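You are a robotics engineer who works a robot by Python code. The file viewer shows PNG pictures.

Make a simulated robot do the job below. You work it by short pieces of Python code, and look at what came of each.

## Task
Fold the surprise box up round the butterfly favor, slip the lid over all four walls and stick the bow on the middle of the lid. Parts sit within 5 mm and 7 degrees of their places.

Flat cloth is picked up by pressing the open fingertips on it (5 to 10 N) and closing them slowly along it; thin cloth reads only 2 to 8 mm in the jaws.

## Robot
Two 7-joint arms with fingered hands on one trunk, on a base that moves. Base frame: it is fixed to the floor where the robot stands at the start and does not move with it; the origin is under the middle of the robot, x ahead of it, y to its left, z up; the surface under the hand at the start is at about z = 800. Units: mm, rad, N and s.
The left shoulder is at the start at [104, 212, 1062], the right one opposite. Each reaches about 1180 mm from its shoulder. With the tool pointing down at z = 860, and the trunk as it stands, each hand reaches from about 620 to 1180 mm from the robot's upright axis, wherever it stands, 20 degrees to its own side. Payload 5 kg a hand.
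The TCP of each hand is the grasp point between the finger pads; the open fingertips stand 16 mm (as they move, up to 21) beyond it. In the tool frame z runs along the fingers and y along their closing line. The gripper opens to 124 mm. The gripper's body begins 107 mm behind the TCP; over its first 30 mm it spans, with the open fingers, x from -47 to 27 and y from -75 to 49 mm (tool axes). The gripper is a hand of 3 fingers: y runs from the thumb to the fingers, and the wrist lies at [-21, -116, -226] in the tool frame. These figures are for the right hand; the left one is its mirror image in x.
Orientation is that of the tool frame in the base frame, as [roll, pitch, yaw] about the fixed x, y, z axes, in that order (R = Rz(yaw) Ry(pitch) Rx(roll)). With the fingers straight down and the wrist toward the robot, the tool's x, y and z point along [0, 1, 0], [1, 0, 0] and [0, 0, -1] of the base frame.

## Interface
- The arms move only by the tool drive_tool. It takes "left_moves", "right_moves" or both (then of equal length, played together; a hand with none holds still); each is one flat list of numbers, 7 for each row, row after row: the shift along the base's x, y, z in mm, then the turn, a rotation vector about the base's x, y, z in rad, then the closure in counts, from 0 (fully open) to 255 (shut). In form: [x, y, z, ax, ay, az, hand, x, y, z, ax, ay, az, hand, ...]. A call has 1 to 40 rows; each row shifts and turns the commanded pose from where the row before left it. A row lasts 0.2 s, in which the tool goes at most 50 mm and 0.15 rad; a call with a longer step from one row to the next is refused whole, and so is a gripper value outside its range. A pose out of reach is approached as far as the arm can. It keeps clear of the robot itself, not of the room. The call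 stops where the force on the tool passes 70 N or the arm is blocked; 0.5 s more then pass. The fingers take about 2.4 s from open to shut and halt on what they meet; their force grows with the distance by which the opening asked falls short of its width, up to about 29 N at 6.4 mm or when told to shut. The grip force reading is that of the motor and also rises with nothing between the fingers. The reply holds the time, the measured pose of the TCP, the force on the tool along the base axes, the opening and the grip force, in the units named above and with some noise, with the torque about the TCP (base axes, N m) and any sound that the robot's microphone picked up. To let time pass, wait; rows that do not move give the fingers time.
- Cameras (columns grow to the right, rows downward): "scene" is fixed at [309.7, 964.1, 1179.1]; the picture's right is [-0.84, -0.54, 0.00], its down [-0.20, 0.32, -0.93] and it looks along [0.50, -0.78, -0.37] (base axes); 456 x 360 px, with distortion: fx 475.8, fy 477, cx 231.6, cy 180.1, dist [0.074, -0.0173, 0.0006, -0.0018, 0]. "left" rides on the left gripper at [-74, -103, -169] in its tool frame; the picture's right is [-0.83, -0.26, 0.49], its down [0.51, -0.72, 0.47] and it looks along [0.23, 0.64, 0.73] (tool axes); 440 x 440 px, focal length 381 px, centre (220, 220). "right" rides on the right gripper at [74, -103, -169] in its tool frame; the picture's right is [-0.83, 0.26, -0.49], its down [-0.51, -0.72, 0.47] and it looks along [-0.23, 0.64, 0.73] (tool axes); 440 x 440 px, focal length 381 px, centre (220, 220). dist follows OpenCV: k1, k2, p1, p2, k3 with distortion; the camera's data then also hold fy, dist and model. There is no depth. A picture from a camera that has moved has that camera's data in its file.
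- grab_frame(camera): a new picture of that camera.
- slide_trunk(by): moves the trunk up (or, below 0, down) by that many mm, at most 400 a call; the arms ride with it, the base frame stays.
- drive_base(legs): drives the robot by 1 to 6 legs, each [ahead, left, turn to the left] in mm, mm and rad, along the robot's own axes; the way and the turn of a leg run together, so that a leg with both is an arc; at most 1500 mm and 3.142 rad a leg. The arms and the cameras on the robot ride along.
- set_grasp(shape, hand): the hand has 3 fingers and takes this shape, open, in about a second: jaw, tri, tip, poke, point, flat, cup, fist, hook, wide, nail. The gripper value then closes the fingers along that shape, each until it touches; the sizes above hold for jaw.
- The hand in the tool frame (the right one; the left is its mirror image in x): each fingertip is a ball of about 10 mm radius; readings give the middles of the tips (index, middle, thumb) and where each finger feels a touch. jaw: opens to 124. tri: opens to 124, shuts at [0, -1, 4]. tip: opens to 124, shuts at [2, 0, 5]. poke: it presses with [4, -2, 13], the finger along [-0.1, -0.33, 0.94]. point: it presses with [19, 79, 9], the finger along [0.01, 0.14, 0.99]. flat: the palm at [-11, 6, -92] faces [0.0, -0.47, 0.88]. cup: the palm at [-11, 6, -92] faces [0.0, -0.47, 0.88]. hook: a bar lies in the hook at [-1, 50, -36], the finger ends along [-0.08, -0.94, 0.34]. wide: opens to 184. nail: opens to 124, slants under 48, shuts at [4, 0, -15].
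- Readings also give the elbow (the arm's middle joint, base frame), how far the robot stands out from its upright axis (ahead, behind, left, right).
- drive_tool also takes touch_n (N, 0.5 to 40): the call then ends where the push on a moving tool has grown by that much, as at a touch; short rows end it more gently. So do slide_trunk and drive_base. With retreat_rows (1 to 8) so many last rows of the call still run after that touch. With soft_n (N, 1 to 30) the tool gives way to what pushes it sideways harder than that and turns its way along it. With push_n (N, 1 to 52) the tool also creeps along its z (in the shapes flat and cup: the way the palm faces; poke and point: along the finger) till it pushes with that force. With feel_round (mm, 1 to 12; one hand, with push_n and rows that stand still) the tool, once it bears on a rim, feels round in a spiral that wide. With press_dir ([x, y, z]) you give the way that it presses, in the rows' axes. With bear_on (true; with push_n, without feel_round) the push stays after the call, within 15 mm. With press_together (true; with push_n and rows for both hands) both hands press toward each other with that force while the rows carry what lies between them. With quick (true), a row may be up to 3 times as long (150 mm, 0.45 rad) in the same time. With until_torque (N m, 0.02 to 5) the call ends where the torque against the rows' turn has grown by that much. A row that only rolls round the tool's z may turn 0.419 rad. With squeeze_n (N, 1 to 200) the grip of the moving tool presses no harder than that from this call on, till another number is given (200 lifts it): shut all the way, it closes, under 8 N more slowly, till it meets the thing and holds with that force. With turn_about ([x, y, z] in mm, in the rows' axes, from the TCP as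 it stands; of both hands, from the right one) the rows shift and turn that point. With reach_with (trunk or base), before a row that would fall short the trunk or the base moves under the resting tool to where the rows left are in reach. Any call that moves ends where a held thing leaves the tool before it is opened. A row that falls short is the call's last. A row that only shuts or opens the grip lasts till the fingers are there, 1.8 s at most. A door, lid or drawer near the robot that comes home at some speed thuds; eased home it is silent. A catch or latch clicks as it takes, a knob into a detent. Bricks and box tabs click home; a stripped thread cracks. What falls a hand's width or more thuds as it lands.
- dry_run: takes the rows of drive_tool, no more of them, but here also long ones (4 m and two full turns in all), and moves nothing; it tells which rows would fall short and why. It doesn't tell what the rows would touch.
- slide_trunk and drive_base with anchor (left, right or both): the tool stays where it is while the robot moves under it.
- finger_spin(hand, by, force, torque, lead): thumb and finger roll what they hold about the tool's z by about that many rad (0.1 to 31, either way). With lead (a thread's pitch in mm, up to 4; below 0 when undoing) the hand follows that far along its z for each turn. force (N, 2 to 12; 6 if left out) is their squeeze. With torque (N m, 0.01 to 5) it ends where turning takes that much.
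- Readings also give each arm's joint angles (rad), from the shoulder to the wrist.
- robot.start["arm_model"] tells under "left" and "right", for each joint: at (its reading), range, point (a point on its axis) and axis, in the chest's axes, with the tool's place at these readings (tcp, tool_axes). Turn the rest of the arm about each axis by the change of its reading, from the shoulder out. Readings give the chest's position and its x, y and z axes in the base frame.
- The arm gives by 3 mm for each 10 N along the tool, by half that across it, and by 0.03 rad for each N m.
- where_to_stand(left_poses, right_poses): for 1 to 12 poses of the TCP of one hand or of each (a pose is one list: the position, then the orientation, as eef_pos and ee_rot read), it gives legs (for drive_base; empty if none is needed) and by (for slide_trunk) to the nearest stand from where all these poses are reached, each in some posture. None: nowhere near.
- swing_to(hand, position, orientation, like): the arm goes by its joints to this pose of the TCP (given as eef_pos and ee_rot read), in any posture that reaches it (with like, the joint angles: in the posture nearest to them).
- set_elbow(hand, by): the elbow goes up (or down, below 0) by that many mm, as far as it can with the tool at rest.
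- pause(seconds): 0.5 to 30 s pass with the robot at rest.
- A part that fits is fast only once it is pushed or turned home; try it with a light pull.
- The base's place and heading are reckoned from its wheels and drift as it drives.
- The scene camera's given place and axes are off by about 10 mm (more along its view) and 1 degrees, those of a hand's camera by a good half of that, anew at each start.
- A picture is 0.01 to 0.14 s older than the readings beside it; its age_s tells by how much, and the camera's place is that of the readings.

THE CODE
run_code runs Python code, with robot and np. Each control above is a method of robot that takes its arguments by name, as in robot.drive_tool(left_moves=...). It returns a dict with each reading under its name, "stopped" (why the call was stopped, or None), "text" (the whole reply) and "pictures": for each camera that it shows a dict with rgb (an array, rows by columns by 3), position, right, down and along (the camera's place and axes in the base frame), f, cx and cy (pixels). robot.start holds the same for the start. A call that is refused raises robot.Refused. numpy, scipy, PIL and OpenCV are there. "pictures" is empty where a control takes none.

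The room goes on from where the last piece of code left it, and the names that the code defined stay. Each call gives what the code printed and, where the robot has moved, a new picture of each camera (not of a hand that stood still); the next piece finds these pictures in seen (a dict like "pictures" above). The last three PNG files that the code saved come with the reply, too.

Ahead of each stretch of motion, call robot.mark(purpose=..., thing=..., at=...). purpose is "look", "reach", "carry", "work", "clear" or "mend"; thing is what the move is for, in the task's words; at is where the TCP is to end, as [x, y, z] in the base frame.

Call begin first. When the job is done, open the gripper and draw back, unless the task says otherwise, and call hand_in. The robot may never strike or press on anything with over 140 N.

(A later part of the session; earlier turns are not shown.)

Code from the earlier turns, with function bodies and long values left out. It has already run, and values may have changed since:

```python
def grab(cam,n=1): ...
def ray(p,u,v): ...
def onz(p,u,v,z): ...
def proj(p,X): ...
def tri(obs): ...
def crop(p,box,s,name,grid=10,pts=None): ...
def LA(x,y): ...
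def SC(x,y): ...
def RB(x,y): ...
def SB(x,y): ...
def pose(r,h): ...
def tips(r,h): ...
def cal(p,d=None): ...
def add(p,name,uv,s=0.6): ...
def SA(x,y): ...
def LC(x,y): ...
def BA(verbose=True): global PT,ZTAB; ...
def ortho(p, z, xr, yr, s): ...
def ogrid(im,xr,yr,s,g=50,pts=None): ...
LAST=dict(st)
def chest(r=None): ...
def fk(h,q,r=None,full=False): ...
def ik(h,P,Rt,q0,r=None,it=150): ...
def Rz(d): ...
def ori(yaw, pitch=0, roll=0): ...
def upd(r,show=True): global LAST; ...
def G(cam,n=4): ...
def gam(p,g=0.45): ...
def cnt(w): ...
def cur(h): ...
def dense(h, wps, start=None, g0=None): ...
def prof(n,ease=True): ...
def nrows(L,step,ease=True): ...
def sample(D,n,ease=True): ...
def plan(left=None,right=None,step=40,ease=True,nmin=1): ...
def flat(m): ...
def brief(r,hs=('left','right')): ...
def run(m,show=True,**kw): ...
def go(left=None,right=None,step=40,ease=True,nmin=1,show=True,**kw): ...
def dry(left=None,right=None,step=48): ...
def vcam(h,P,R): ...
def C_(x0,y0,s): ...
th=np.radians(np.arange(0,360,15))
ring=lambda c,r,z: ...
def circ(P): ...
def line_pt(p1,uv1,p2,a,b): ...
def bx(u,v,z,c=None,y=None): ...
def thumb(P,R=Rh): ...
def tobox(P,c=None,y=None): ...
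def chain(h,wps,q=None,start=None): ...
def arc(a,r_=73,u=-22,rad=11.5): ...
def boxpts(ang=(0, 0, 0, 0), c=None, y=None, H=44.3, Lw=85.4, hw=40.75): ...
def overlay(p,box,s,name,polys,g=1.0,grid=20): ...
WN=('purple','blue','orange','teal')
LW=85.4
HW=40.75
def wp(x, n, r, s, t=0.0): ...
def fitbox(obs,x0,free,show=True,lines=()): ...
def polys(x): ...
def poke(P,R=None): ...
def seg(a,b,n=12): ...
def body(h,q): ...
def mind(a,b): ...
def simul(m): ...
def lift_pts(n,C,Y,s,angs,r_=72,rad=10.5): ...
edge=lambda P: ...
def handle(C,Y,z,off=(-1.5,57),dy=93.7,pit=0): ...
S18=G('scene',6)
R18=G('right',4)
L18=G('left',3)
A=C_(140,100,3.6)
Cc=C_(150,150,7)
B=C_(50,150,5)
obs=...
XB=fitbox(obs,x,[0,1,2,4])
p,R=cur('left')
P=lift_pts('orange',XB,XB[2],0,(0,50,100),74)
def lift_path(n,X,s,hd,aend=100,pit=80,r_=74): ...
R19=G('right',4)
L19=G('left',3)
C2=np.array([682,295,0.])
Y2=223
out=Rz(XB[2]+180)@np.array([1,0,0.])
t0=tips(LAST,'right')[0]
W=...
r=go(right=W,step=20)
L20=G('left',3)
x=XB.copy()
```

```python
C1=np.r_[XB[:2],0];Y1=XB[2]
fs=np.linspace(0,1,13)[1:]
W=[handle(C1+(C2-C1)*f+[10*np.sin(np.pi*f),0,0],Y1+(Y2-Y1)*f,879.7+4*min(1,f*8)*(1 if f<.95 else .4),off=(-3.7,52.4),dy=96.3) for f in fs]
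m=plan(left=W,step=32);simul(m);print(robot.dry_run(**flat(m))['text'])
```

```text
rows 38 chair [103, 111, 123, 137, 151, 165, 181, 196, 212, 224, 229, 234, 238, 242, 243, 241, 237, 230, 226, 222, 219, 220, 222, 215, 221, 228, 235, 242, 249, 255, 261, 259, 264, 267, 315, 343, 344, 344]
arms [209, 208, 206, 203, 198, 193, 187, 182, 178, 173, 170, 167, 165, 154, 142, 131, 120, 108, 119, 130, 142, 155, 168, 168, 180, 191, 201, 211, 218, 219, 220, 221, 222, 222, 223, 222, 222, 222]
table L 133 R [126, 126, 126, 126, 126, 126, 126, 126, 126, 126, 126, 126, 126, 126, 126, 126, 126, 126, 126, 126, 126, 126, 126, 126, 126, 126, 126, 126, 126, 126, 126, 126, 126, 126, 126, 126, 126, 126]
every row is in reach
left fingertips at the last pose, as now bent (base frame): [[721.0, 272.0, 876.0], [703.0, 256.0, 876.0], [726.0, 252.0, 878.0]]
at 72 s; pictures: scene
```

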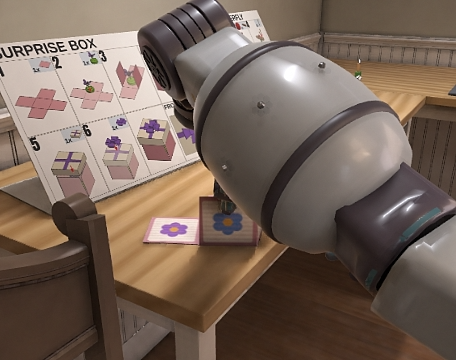

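```python
robot.mark(purpose='carry',thing='surprise box',at=[float(v) for v in W[-1][0]])
r=run(m)
S21=G('scene',8);R21=G('right',4);L21=G('left',3)
x=np.r_[C2[:2],Y2,0,82,76,0]
overlay(S21,(180,130,340,260),8,'c.png',polys(x),.7);overlay(L21,(100,100,440,440),3.6,'a.png',polys(x),.8);overlay(R21,(100,100,440,440),3.3,'b.png',polys(x),.8)
```

```text
t 80.1 stopped None
left [720.5, 259.5, 880.9] [-3.139, 0.004, -2.503] F [0.7, 1.1, 1.5] M [0.03, -0.01, 0.01] w 0.7 5.8 
   q [2.862, 0.478, -2.438, 1.669, 2.066, -1.703, 3.009] elb [467.2, 413.2, 1299.2] tips [[-9.5, 9.3, 4.1], [14.7, 6.9, 5.0], [-0.6, -10.1, 3.4]]
  >> left_touch: [[-9.4, 1.2, 4.5], [15.5, -0.8, 5.0], [0.4, -0.8, 2.0]]
at 80 s; pictures: scene, left, c.png, a.png, b.png
```

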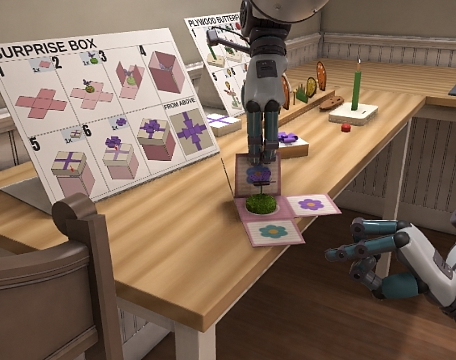

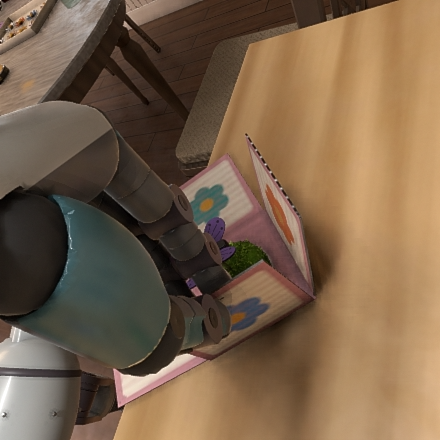

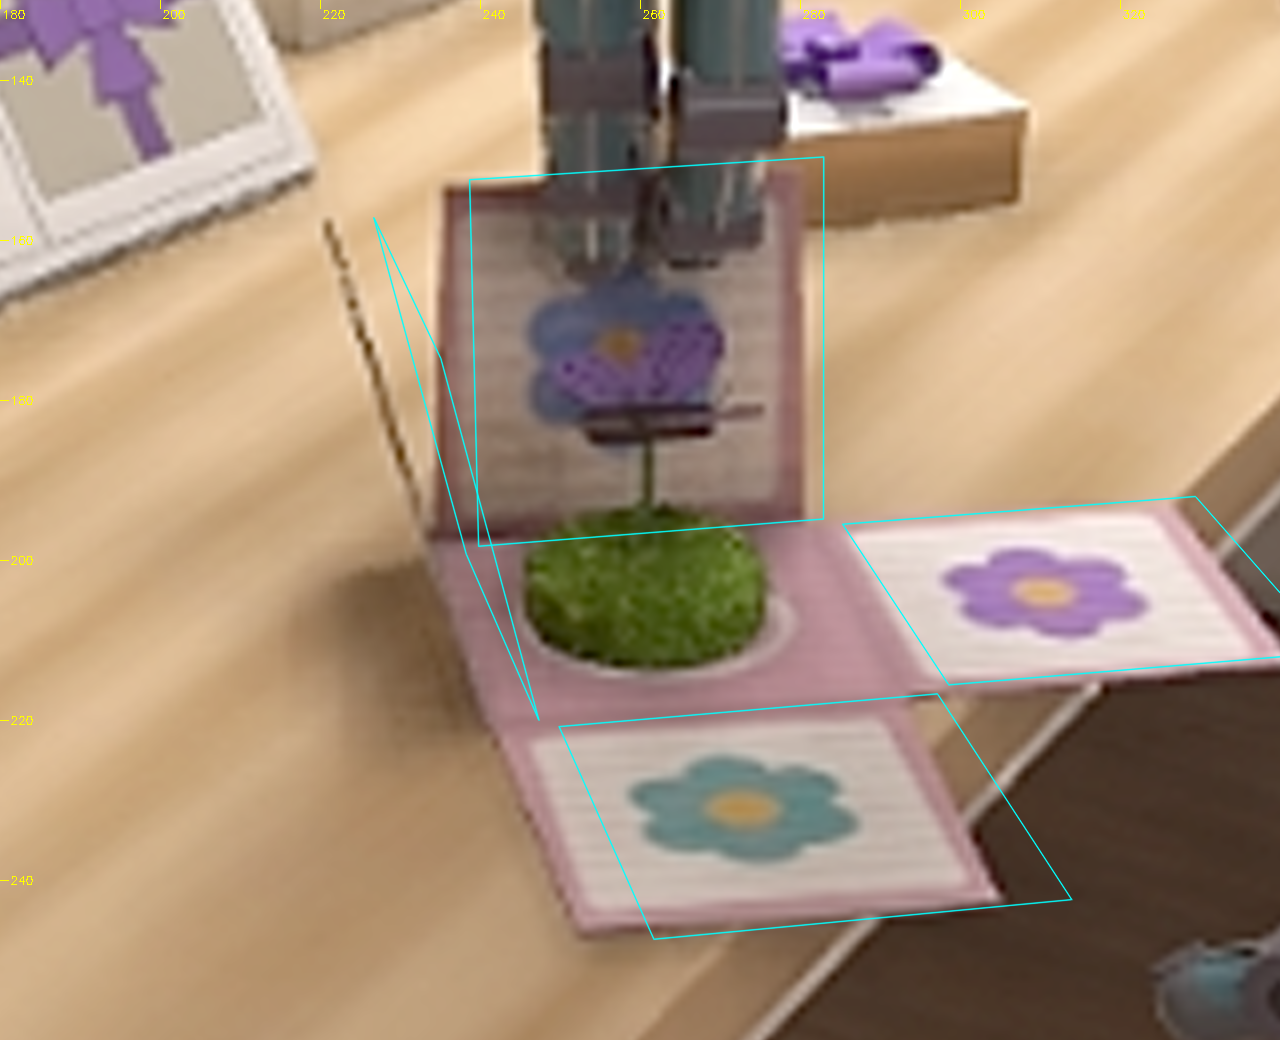

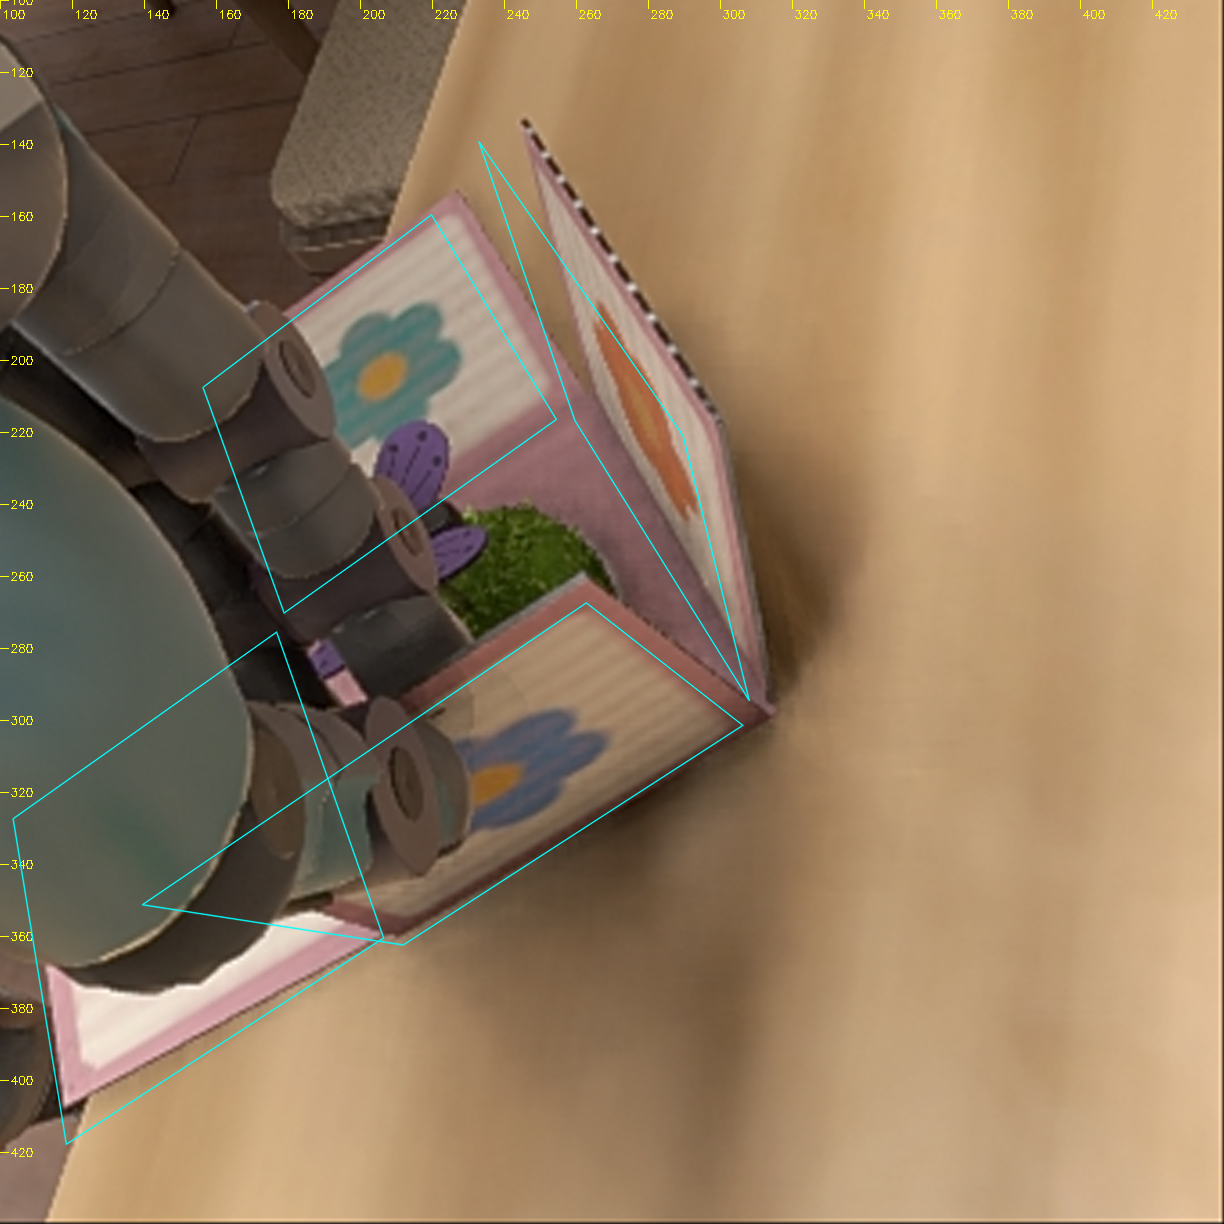

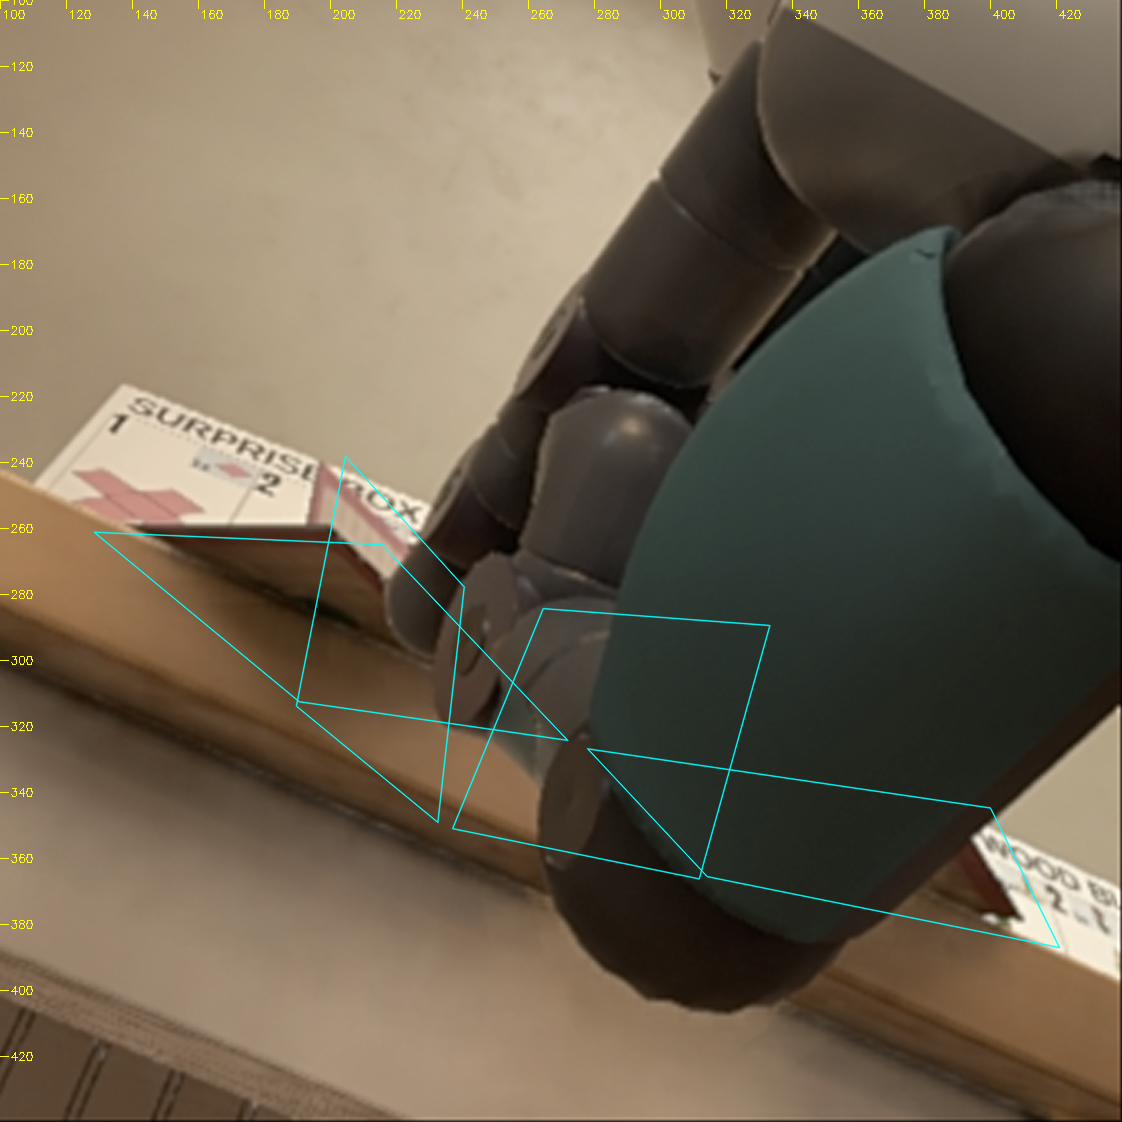

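```python
A=C_(100,100,3.6);Cc=C_(180,130,8);B=C_(100,100,3.3)
obs=[(L21,A(524,121),'orange',LW,HW),(L21,A(722,420),'orange',LW,-HW),(L21,A(456,190),'teal',LW,-HW,.7),(L21,A(382,376),'teal',43,0,.7),(L21,A(583,573),'blue',LW,HW),(L21,A(64,1108),'purple',LW,HW,.7),
(S21,Cc(445,186),'blue',LW,HW),(S21,Cc(799,168),'blue',LW,-HW),(S21,Cc(620,343),'blue',43,0,.7),(S21,Cc(1043,592),'purple',43,0,.7),(S21,Cc(742,808),'teal',43,0,.7),(S21,Cc(583,932),'teal',LW,-HW,.7),(S21,Cc(1001,899),'teal',LW,HW,.7),(S21,Cc(1167,500),'purple',LW,HW,.7),(S21,Cc(327,221),'orange',LW,-HW),
(R21,B(340,525),'teal',LW,HW,.5),(R21,B(1021,916),'purple',LW,HW),(R21,B(322,461),'orange',LW,HW)]
XB=fitbox(obs,x,[0,1,2,4,5]);XB2=fitbox(obs,XB,[0,1,2,3,4,5,6,7,8,9])
p,R=cur('left');print(tobox(p,XB,XB[2]))
# favor: body centre seen in scene, hind wing tips in left
print(tobox(onz(cal(S21),*Cc(649,422),847.5),XB,XB[2]))
crop(S21,(235,165,290,225),20,'a.png',10,pts=proj(cal(S21),[bx(28.45*np.cos(t),28.45*np.sin(t),801.4,XB,XB[2]) for t in th]))
```

```text
fit [685.85 299.58 220.93   0.    84.36  74.78   0.     0.     0.     0.  ] res [-0.2 -1.1  0.7 -0.1  1.6  0.3  1.4  0.3  4.6 -0.7  3.2 -0.1  1.1 -0.4
  1.7 -0.5  1.8  1.7  2.   0.   2.3  0.5  1.8  0.8  2.5  1.   2.2  0.5
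  2.2 -0.3 -2.3  2.8  3.7  5.8  0.9 -0.3]
fit [687.44 299.52 221.03   5.47  84.46  74.35   4.22   0.74   1.27  -1.36] res [-0.1 -0.5  0.3 -0.7  0.6 -2.   2.2  0.2  3.2 -0.5  0.9 -0.1  1.5 -0.5
  2.   0.4  1.6  2.   1.1 -0.6  1.6 -0.2  1.1 -2.   1.8 -0.8  1.4 -1.8
  2.2 -0.6 -0.7  0.8  2.4  0.1  0.7  0.1]
[  0.08  52.99 880.9 ]
[ -5.84   1.98 847.5 ]
at 80 s; pictures: a.png
```

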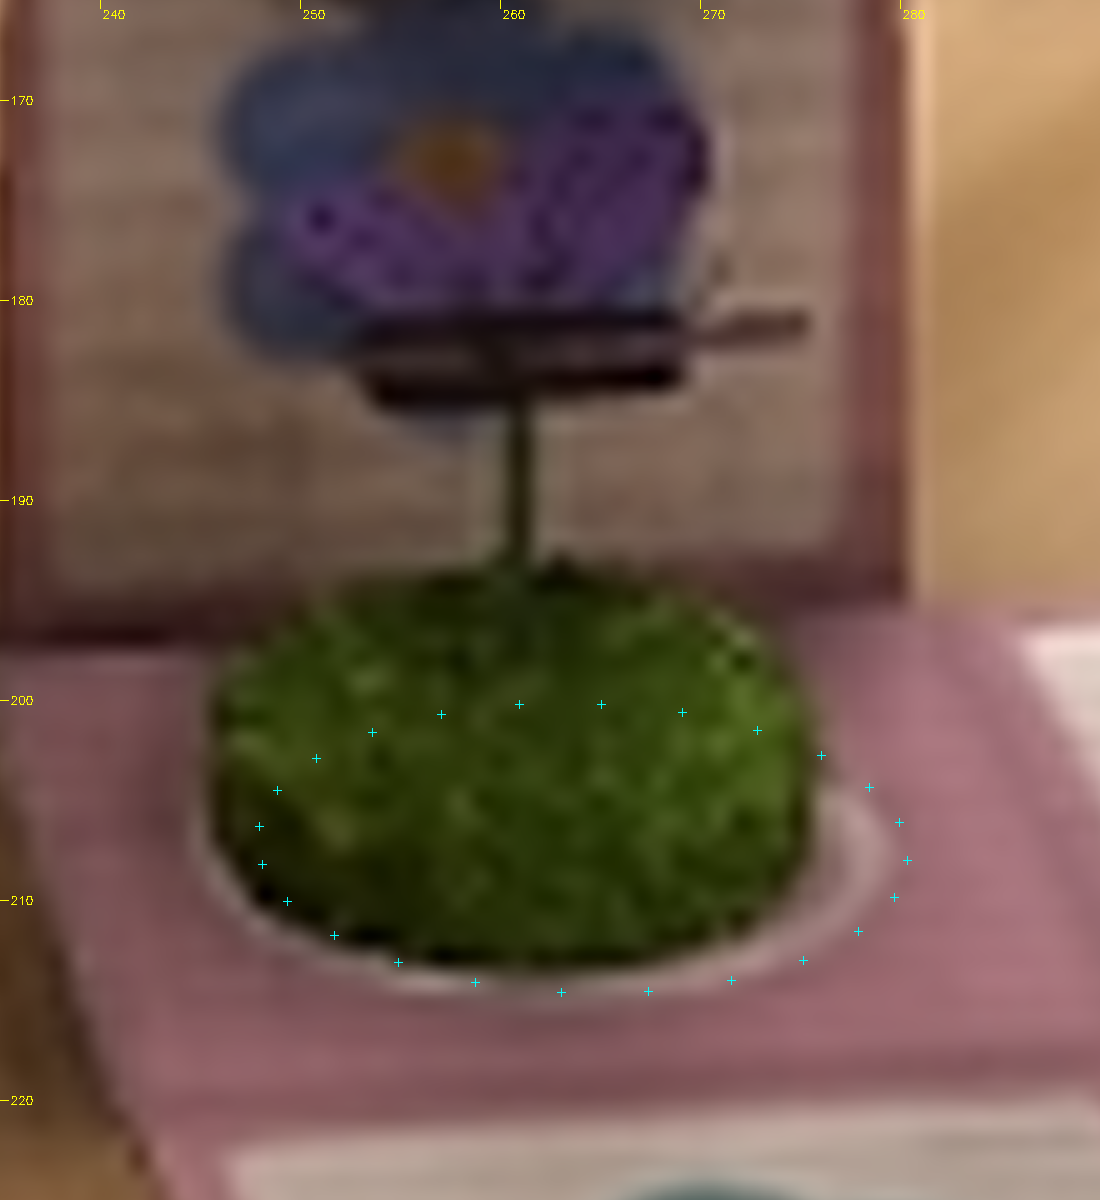

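```python
OBSB={21:(obs,XB.copy())}
XB[:3]=[687.3,301.3,221]
W=lift_path('teal',XB,24,12,aend=100)
robot.mark(purpose='work',thing='surprise box wall',at=[float(v) for v in W[-1][0]])
r=go(right=W[:5],step=10)
S22=G('scene',8);L22=G('left',3)
x=XB.copy();x[6]=37
overlay(S22,(200,130,360,260),8,'c.png',polys(x),.7);overlay(L22,(100,100,340,340),4.5,'a.png',polys(x),.8)
```

```text
t 83.4 stopped None
right [591.8, 366.1, 832.0] [1.749, 0.002, 1.782] F [0.1, 0.3, -0.2] M [-0.03, -0.02, 0.0] w 0.2 0.0 
   q [1.283, -0.075, -1.517, 1.752, -1.36, -1.375, 1.4] elb [385.1, -141.2, 683.5] tips [[4.1, 0.7, 4.1], [-12.3, -3.8, -56.5], [9.3, -4.3, -50.5]]
  >> left_touch: [[-8.6, 0.6, 5.3], [15.6, -1.0, 4.9], [0.1, -1.1, 1.6]]
at 83 s; pictures: scene, right, c.png, a.png
```

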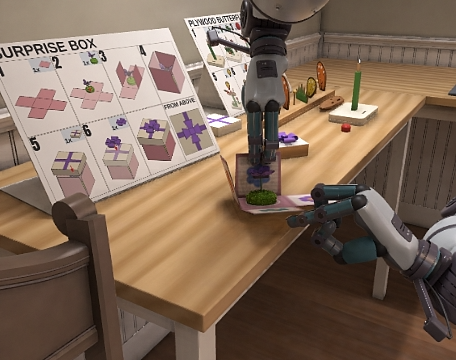

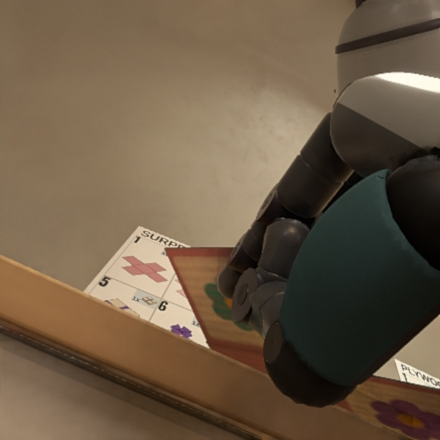

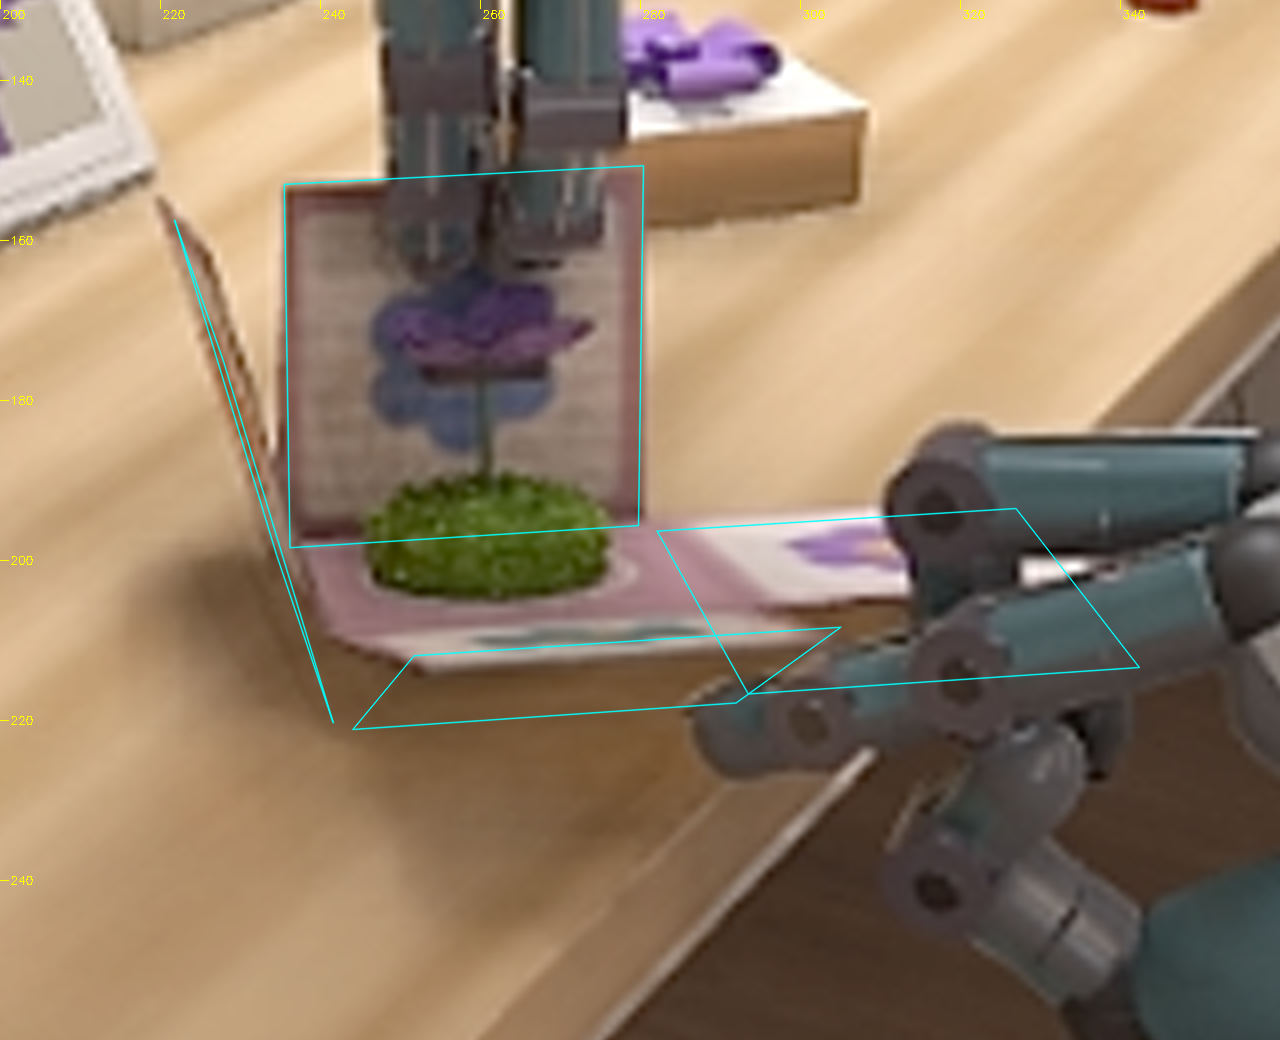

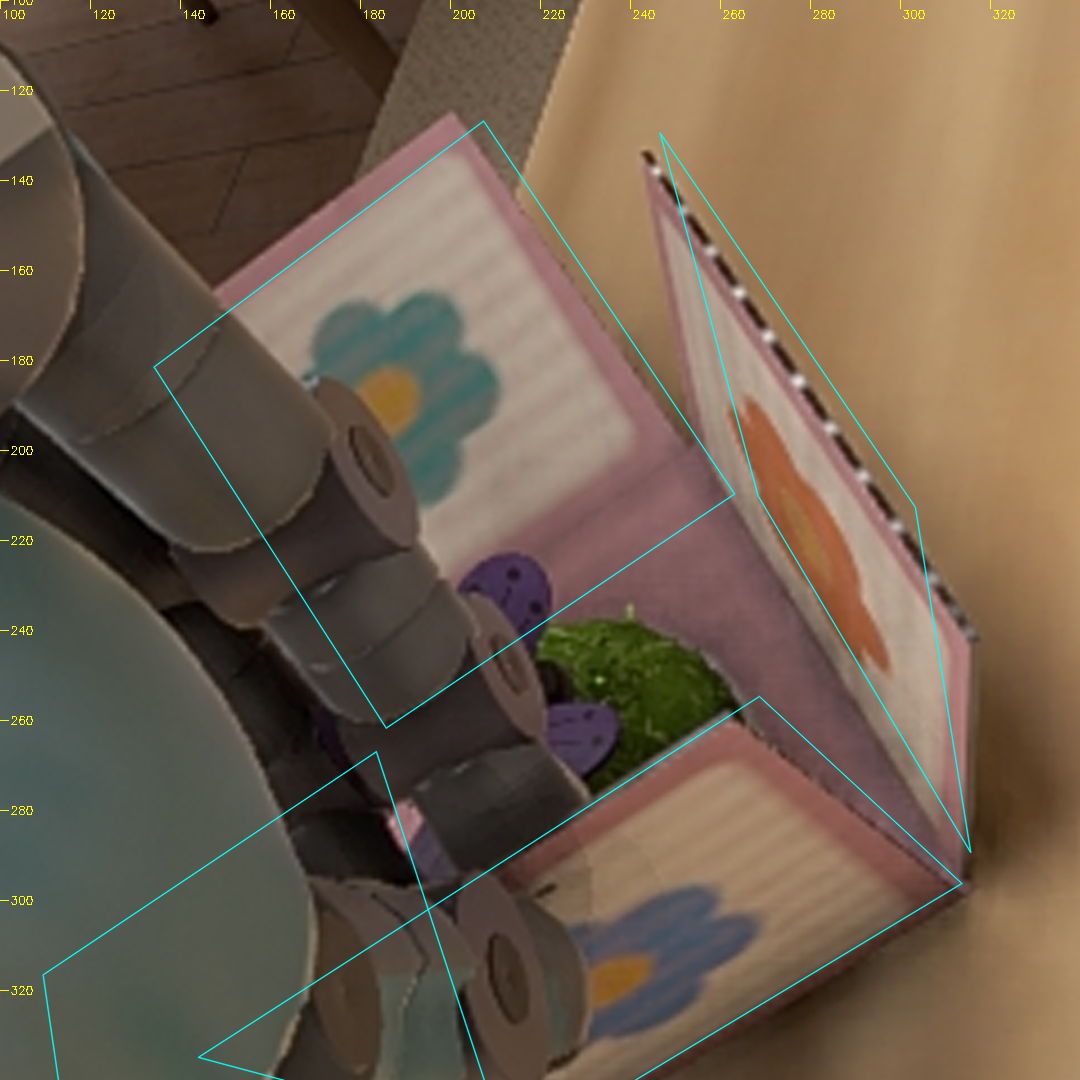

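```python
Wt=lift_path('teal',XB,24,12)
Wp=lift_path('purple',XB,-16,38,aend=101)
print([w[0].round() for w in Wp],edge(lift_pts('purple',XB,XB[2],-16,[0],74)[0]))
robot.mark(purpose='mend',thing='surprise box wall',at=[float(v) for v in Wt[0][0]])
r=go(right=[Wt[3],Wt[2],Wt[1],(Wt[0][0]+[-4,-6,-3],Wt[0][1])],step=8)
S23=G('scene',8);L23=G('left',3)
overlay(S23,(200,130,360,260),8,'c.png',polys(XB),.7);crop(S23,(235,165,290,225),20,'a.png',10)
```

```text
[array([578., 222., 780.]), array([584., 228., 786.]), array([584., 228., 800.]), array([585., 229., 816.]), array([590., 233., 834.]), array([598., 240., 850.]), array([609., 250., 863.]), array([623., 262., 871.]), array([643., 279., 875.])] 28.848576838106055
t 85.7 stopped None
right [575.2, 370.6, 780.1] [1.744, 0.001, 1.777] F [0.4, -0.5, 0.1] M [-0.01, 0.02, -0.02] w 0.2 0.0 
   q [1.243, -0.073, -1.578, 1.674, -1.428, -1.421, 1.487] elb [371.5, -141.8, 671.4] tips [[4.1, 0.7, 4.1], [-12.3, -3.8, -56.5], [9.3, -4.3, -50.5]]
  >> left_touch: [[-9.3, 1.7, 4.7], [13.5, -0.8, 4.4], [0.1, 0.0, 1.6]]
at 86 s; pictures: scene, right, c.png, a.png
```

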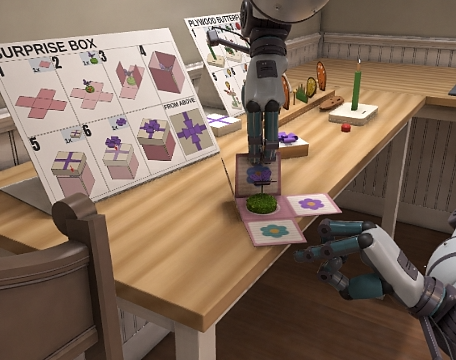

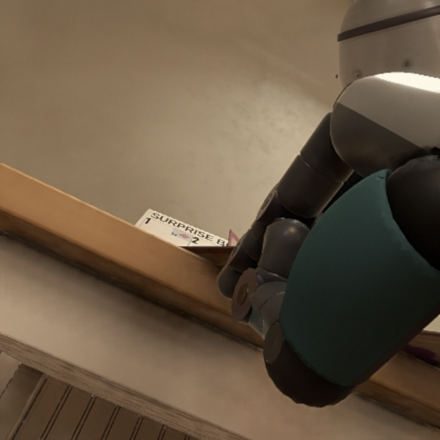

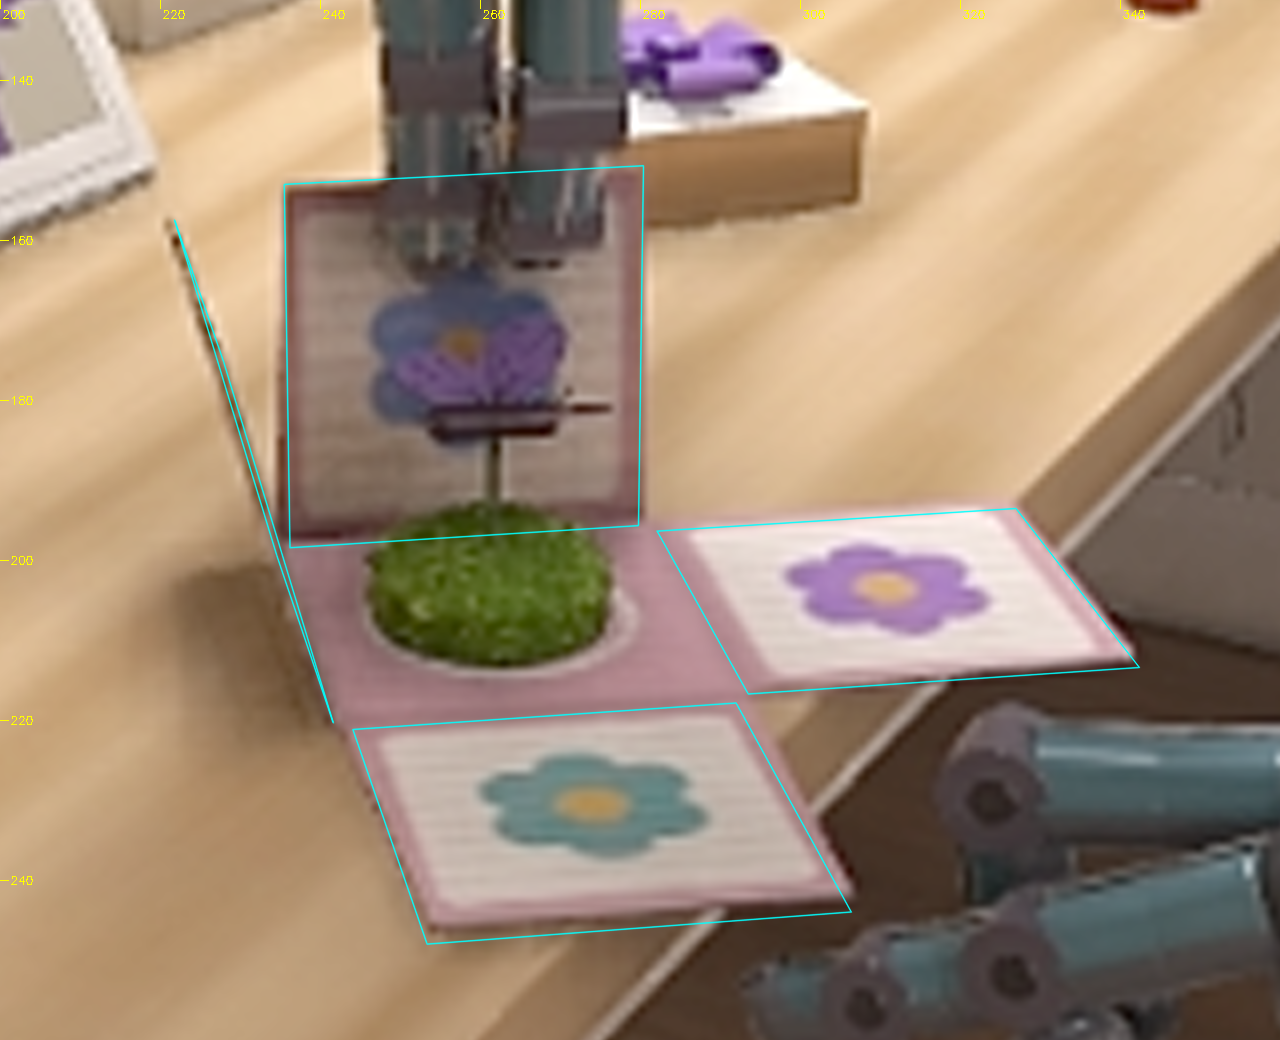

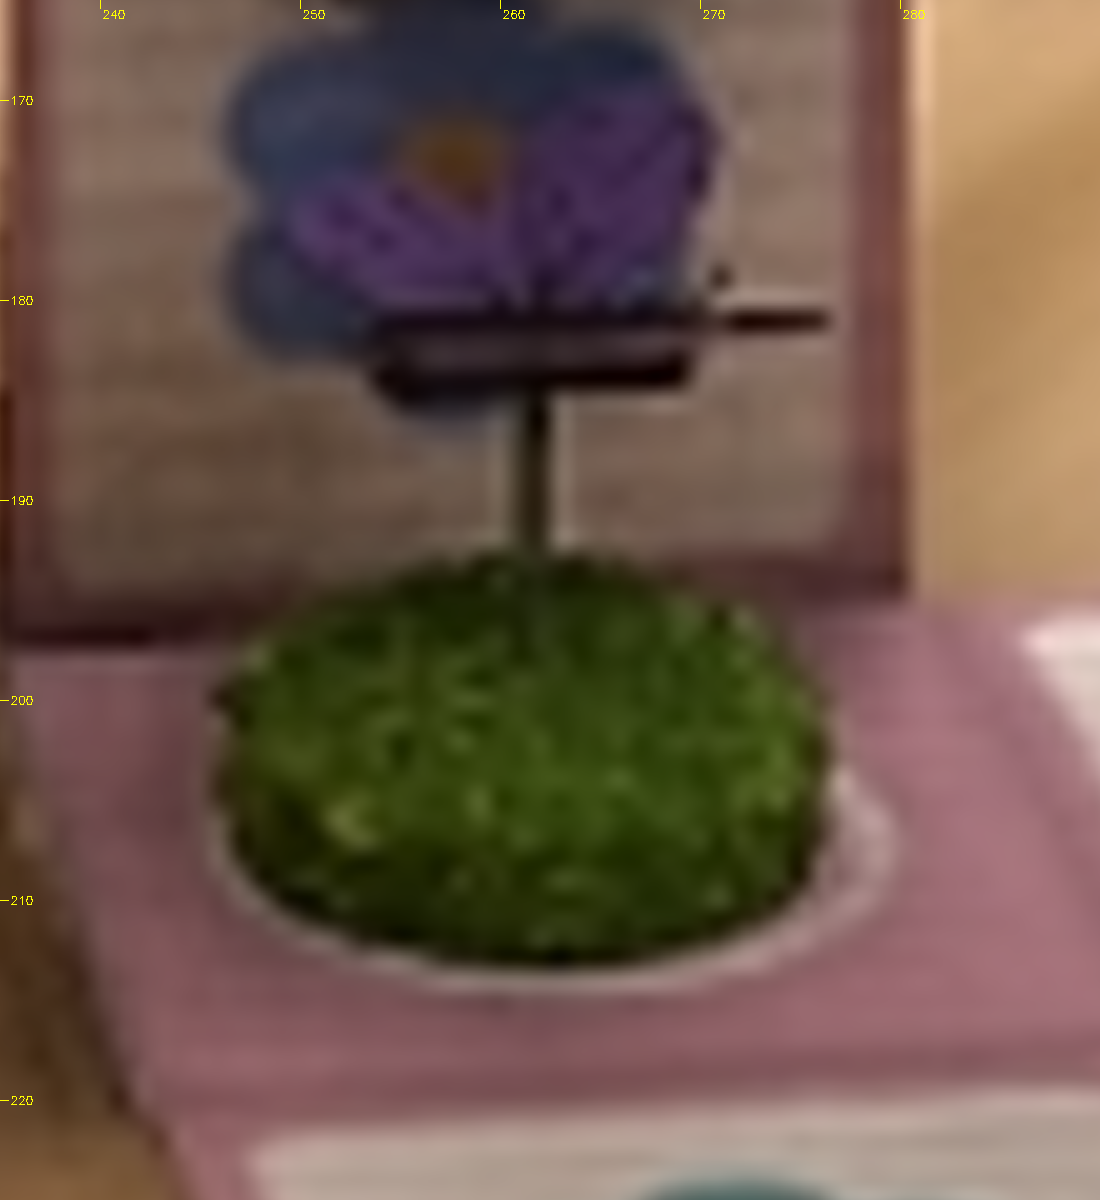

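```python
XB[:3]=[686.8,300.5,221.3]
Wp=lift_path('purple',XB,-14,38,aend=98)
robot.mark(purpose='reach',thing='surprise box wall',at=[float(v) for v in Wp[1][0]])
r=go(right=[poke([548,345,779],ori(15,80)),poke([540,270,778],ori(28,80)),poke([556,222,778],ori(37,80)),Wp[0]],step=26)
robot.mark(purpose='work',thing='surprise box wall',at=[float(v) for v in Wp[-1][0]])
r=go(right=Wp[1:],step=11)
S24=G('scene',8);L24=G('left',3);R24=G('right',3)
x=XB.copy();x[3]=98
overlay(S24,(200,130,360,260),8,'c.png',polys(x),.7)
```

```text
t 88.4 stopped None
right [579.1, 218.4, 779.5] [1.745, 0.001, 2.234] F [0.4, -0.7, -0.5] M [-0.01, 0.01, -0.01] w 0.2 0.0 
   q [1.435, 0.45, -1.672, 2.056, -1.395, -1.086, 1.89] elb [417.9, -390.7, 747.5] tips [[4.1, 0.7, 4.1], [-12.3, -3.8, -56.5], [9.3, -4.3, -50.5]]
  >> left_touch: [[-8.7, 0.9, 5.3], [13.9, -1.2, 5.0], [-0.3, -1.5, 2.1]]
t 92.1 stopped None
right [640.7, 274.9, 874.5] [1.745, 0.001, 2.234] F [-0.9, -0.7, 0.2] M [-0.04, 0.02, -0.02] w 0.2 0.0 
   q [1.569, 0.333, -1.555, 2.025, -1.145, -1.021, 1.77] elb [473.4, -337.8, 784.5] tips [[3.4, 2.1, 4.1], [-12.3, -3.8, -56.5], [9.3, -4.3, -50.5]]
  >> left_touch: [[-9.4, 1.5, 4.9], [15.2, -0.2, 5.5], [0.6, -1.1, 2.9]]
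  >> right_touch: [[8.2, 4.2, 15.1], -, -]
at 92 s; pictures: scene, right, c.png
```

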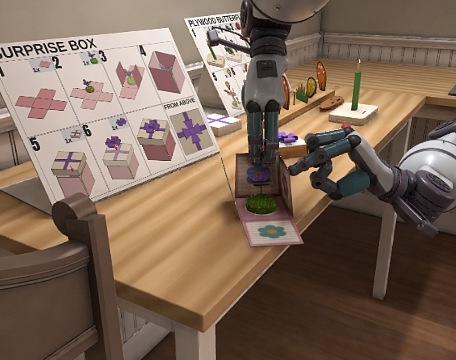

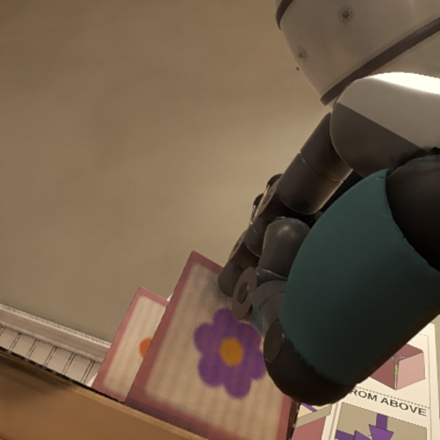

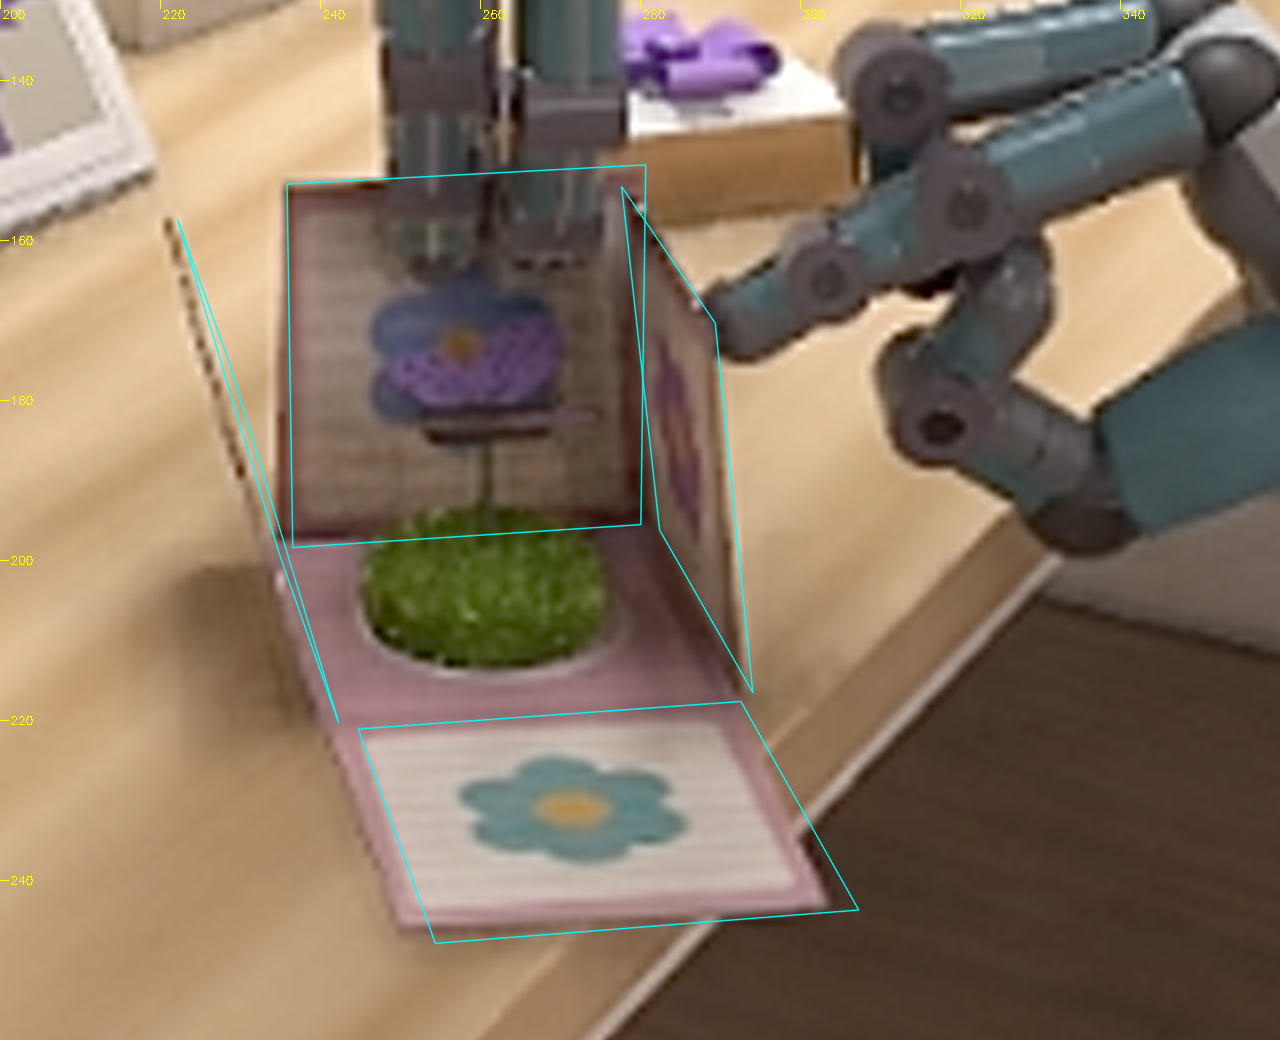

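```python
XB[:3]=[688,302,220]
pl,Rl_=cur('left');t0=tips(LAST,'right')[0]
ob=Rz(XB[2]+90)@np.array([1,0,0.]);op=Rz(XB[2])@np.array([1,0,0.])
robot.mark(purpose='clear',thing='surprise box wall',at=[float(v) for v in pl+ob*14+[0,0,35]])
r=go(right=[poke(t0+op*30+[0,0,-1],ori(38,80)),poke(t0+op*75+[0,0,-10],ori(35,80))],step=16)
# left: ease the blue wall out while opening, then rise
r=go(left=[(pl+ob*7,Rl_,cnt(12)),(pl+ob*14+[0,0,2],Rl_,cnt(28)),(pl+ob*15+[0,0,14],Rl_,cnt(32))],step=5)
robot.mark(purpose='reach',thing='surprise box wall',at=[float(v) for v in bx(-64,0,877,XB,XB[2])])
WL=[(pl+ob*12+[0,0,36],ori(122),cnt(32)),(bx(-45,42,922,XB,XB[2]),ori(80,-5)),(bx(-74,2,912,XB,XB[2]),ori(40,-12))]
WR=[poke([548,262,822],ori(24,80)),poke([542,330,782],ori(10,80)),poke([552,372,779],ori(2,80))]
m=plan(WL,WR,step=38);simul(m);print(robot.dry_run(**flat(m))['text'])
```

```text
t 94.3 stopped None
right [580.7, 223.5, 864.6] [1.748, 0.001, 2.185] F [0.6, 0.2, 0.2] M [-0.02, 0.01, -0.03] w 0.2 0.1 
   q [1.494, 0.417, -1.597, 2.187, -1.196, -1.117, 1.672] elb [437.6, -372.8, 763.7] tips [[4.6, 1.8, 3.8], [-12.3, -3.8, -56.5], [9.3, -4.3, -50.5]]
  >> left_touch: [[-8.4, 1.7, 4.2], [14.2, 0.4, 5.1], [-0.6, -1.7, 2.1]]
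t 96.4 stopped None
left [728.5, 249.5, 893.8] [-3.141, 0.002, -2.505] F [-0.1, 0.2, -0.5] M [-0.02, 0.0, -0.01] w 31.9 0.1 
   q [2.847, 0.469, -2.398, 1.635, 2.066, -1.74, 3.009] elb [474.1, 407.8, 1300.5] tips [[-9.2, 25.9, 4.7], [14.6, 25.1, 4.2], [0.5, -27.3, 4.0]]
rows 16 chair [354, 353, 347, 340, 330, 321, 312, 303, 296, 289, 283, 278, 272, 267, 265, 264]
arms [169, 185, 202, 220, 238, 252, 263, 269, 274, 279, 281, 282, 280, 275, 271, 269]
table L 156 R [111, 116, 121, 125, 127, 128, 127, 127, 126, 126, 126, 126, 124, 120, 117, 116]
every row is in reach
left fingertips at the last pose, as now bent (base frame): [[771.0, 356.0, 903.0], [755.0, 373.0, 903.0], [726.0, 329.0, 916.0]]
right fingertips at the last pose, as now bent (base frame): [[550.0, 374.0, 781.0], [490.0, 354.0, 785.0], [495.0, 376.0, 784.0]]
at 96 s; pictures: scene, right, left
```

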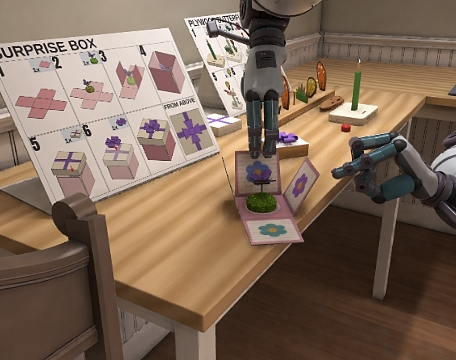

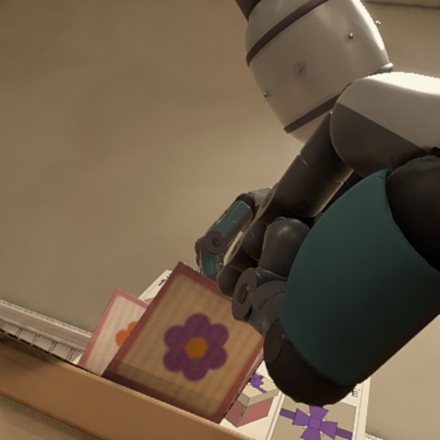

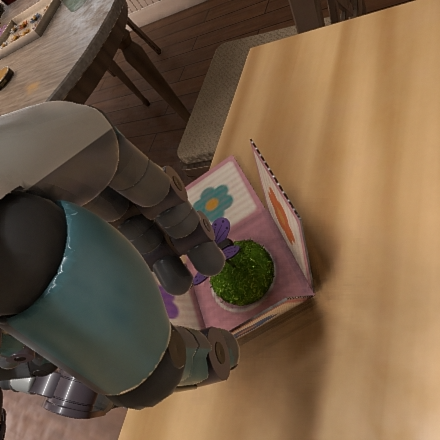

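```python
S25=G('scene',8);L25=G('left',4);R25=G('right',4)
r=run(m)
S26=G('scene',8);L26=G('left',4);R26=G('right',3)
x=XB.copy();x[3:7]=[63,73,74,0]
overlay(S26,(205,130,335,255),9,'c.png',polys(x),.7);overlay(L26,(150,130,440,440),4,'a.png',polys(x),.8);overlay(L25,(150,120,340,360),5,'b.png',polys(x),.8)
```

```text
t 100.1 stopped None
left [746.5, 348.7, 912.2] [-2.929, -0.003, 2.276] F [-0.5, 0.2, -0.2] M [0.0, 0.01, 0.01] w 32.0 0.0 
   q [2.641, 1.058, -1.902, 1.892, 1.342, -1.52, 1.517] elb [348.2, 610.9, 1161.0] tips [[-9.2, 25.9, 4.7], [15.0, 26.4, 4.9], [0.5, -27.3, 4.0]]
right [545.4, 368.7, 781.5] [1.743, -0.003, 1.605] F [-0.3, 0.4, 0.1] M [0.0, -0.02, 0.02] w 0.2 0.0 
   q [1.199, -0.159, -1.604, 1.614, -1.494, -1.592, 1.388] elb [345.3, -104.4, 663.6] tips [[4.6, 1.8, 3.8], [-12.3, -3.8, -56.5], [9.3, -4.3, -50.5]]
at 100 s; pictures: scene, right, left, c.png, a.png, b.png
```

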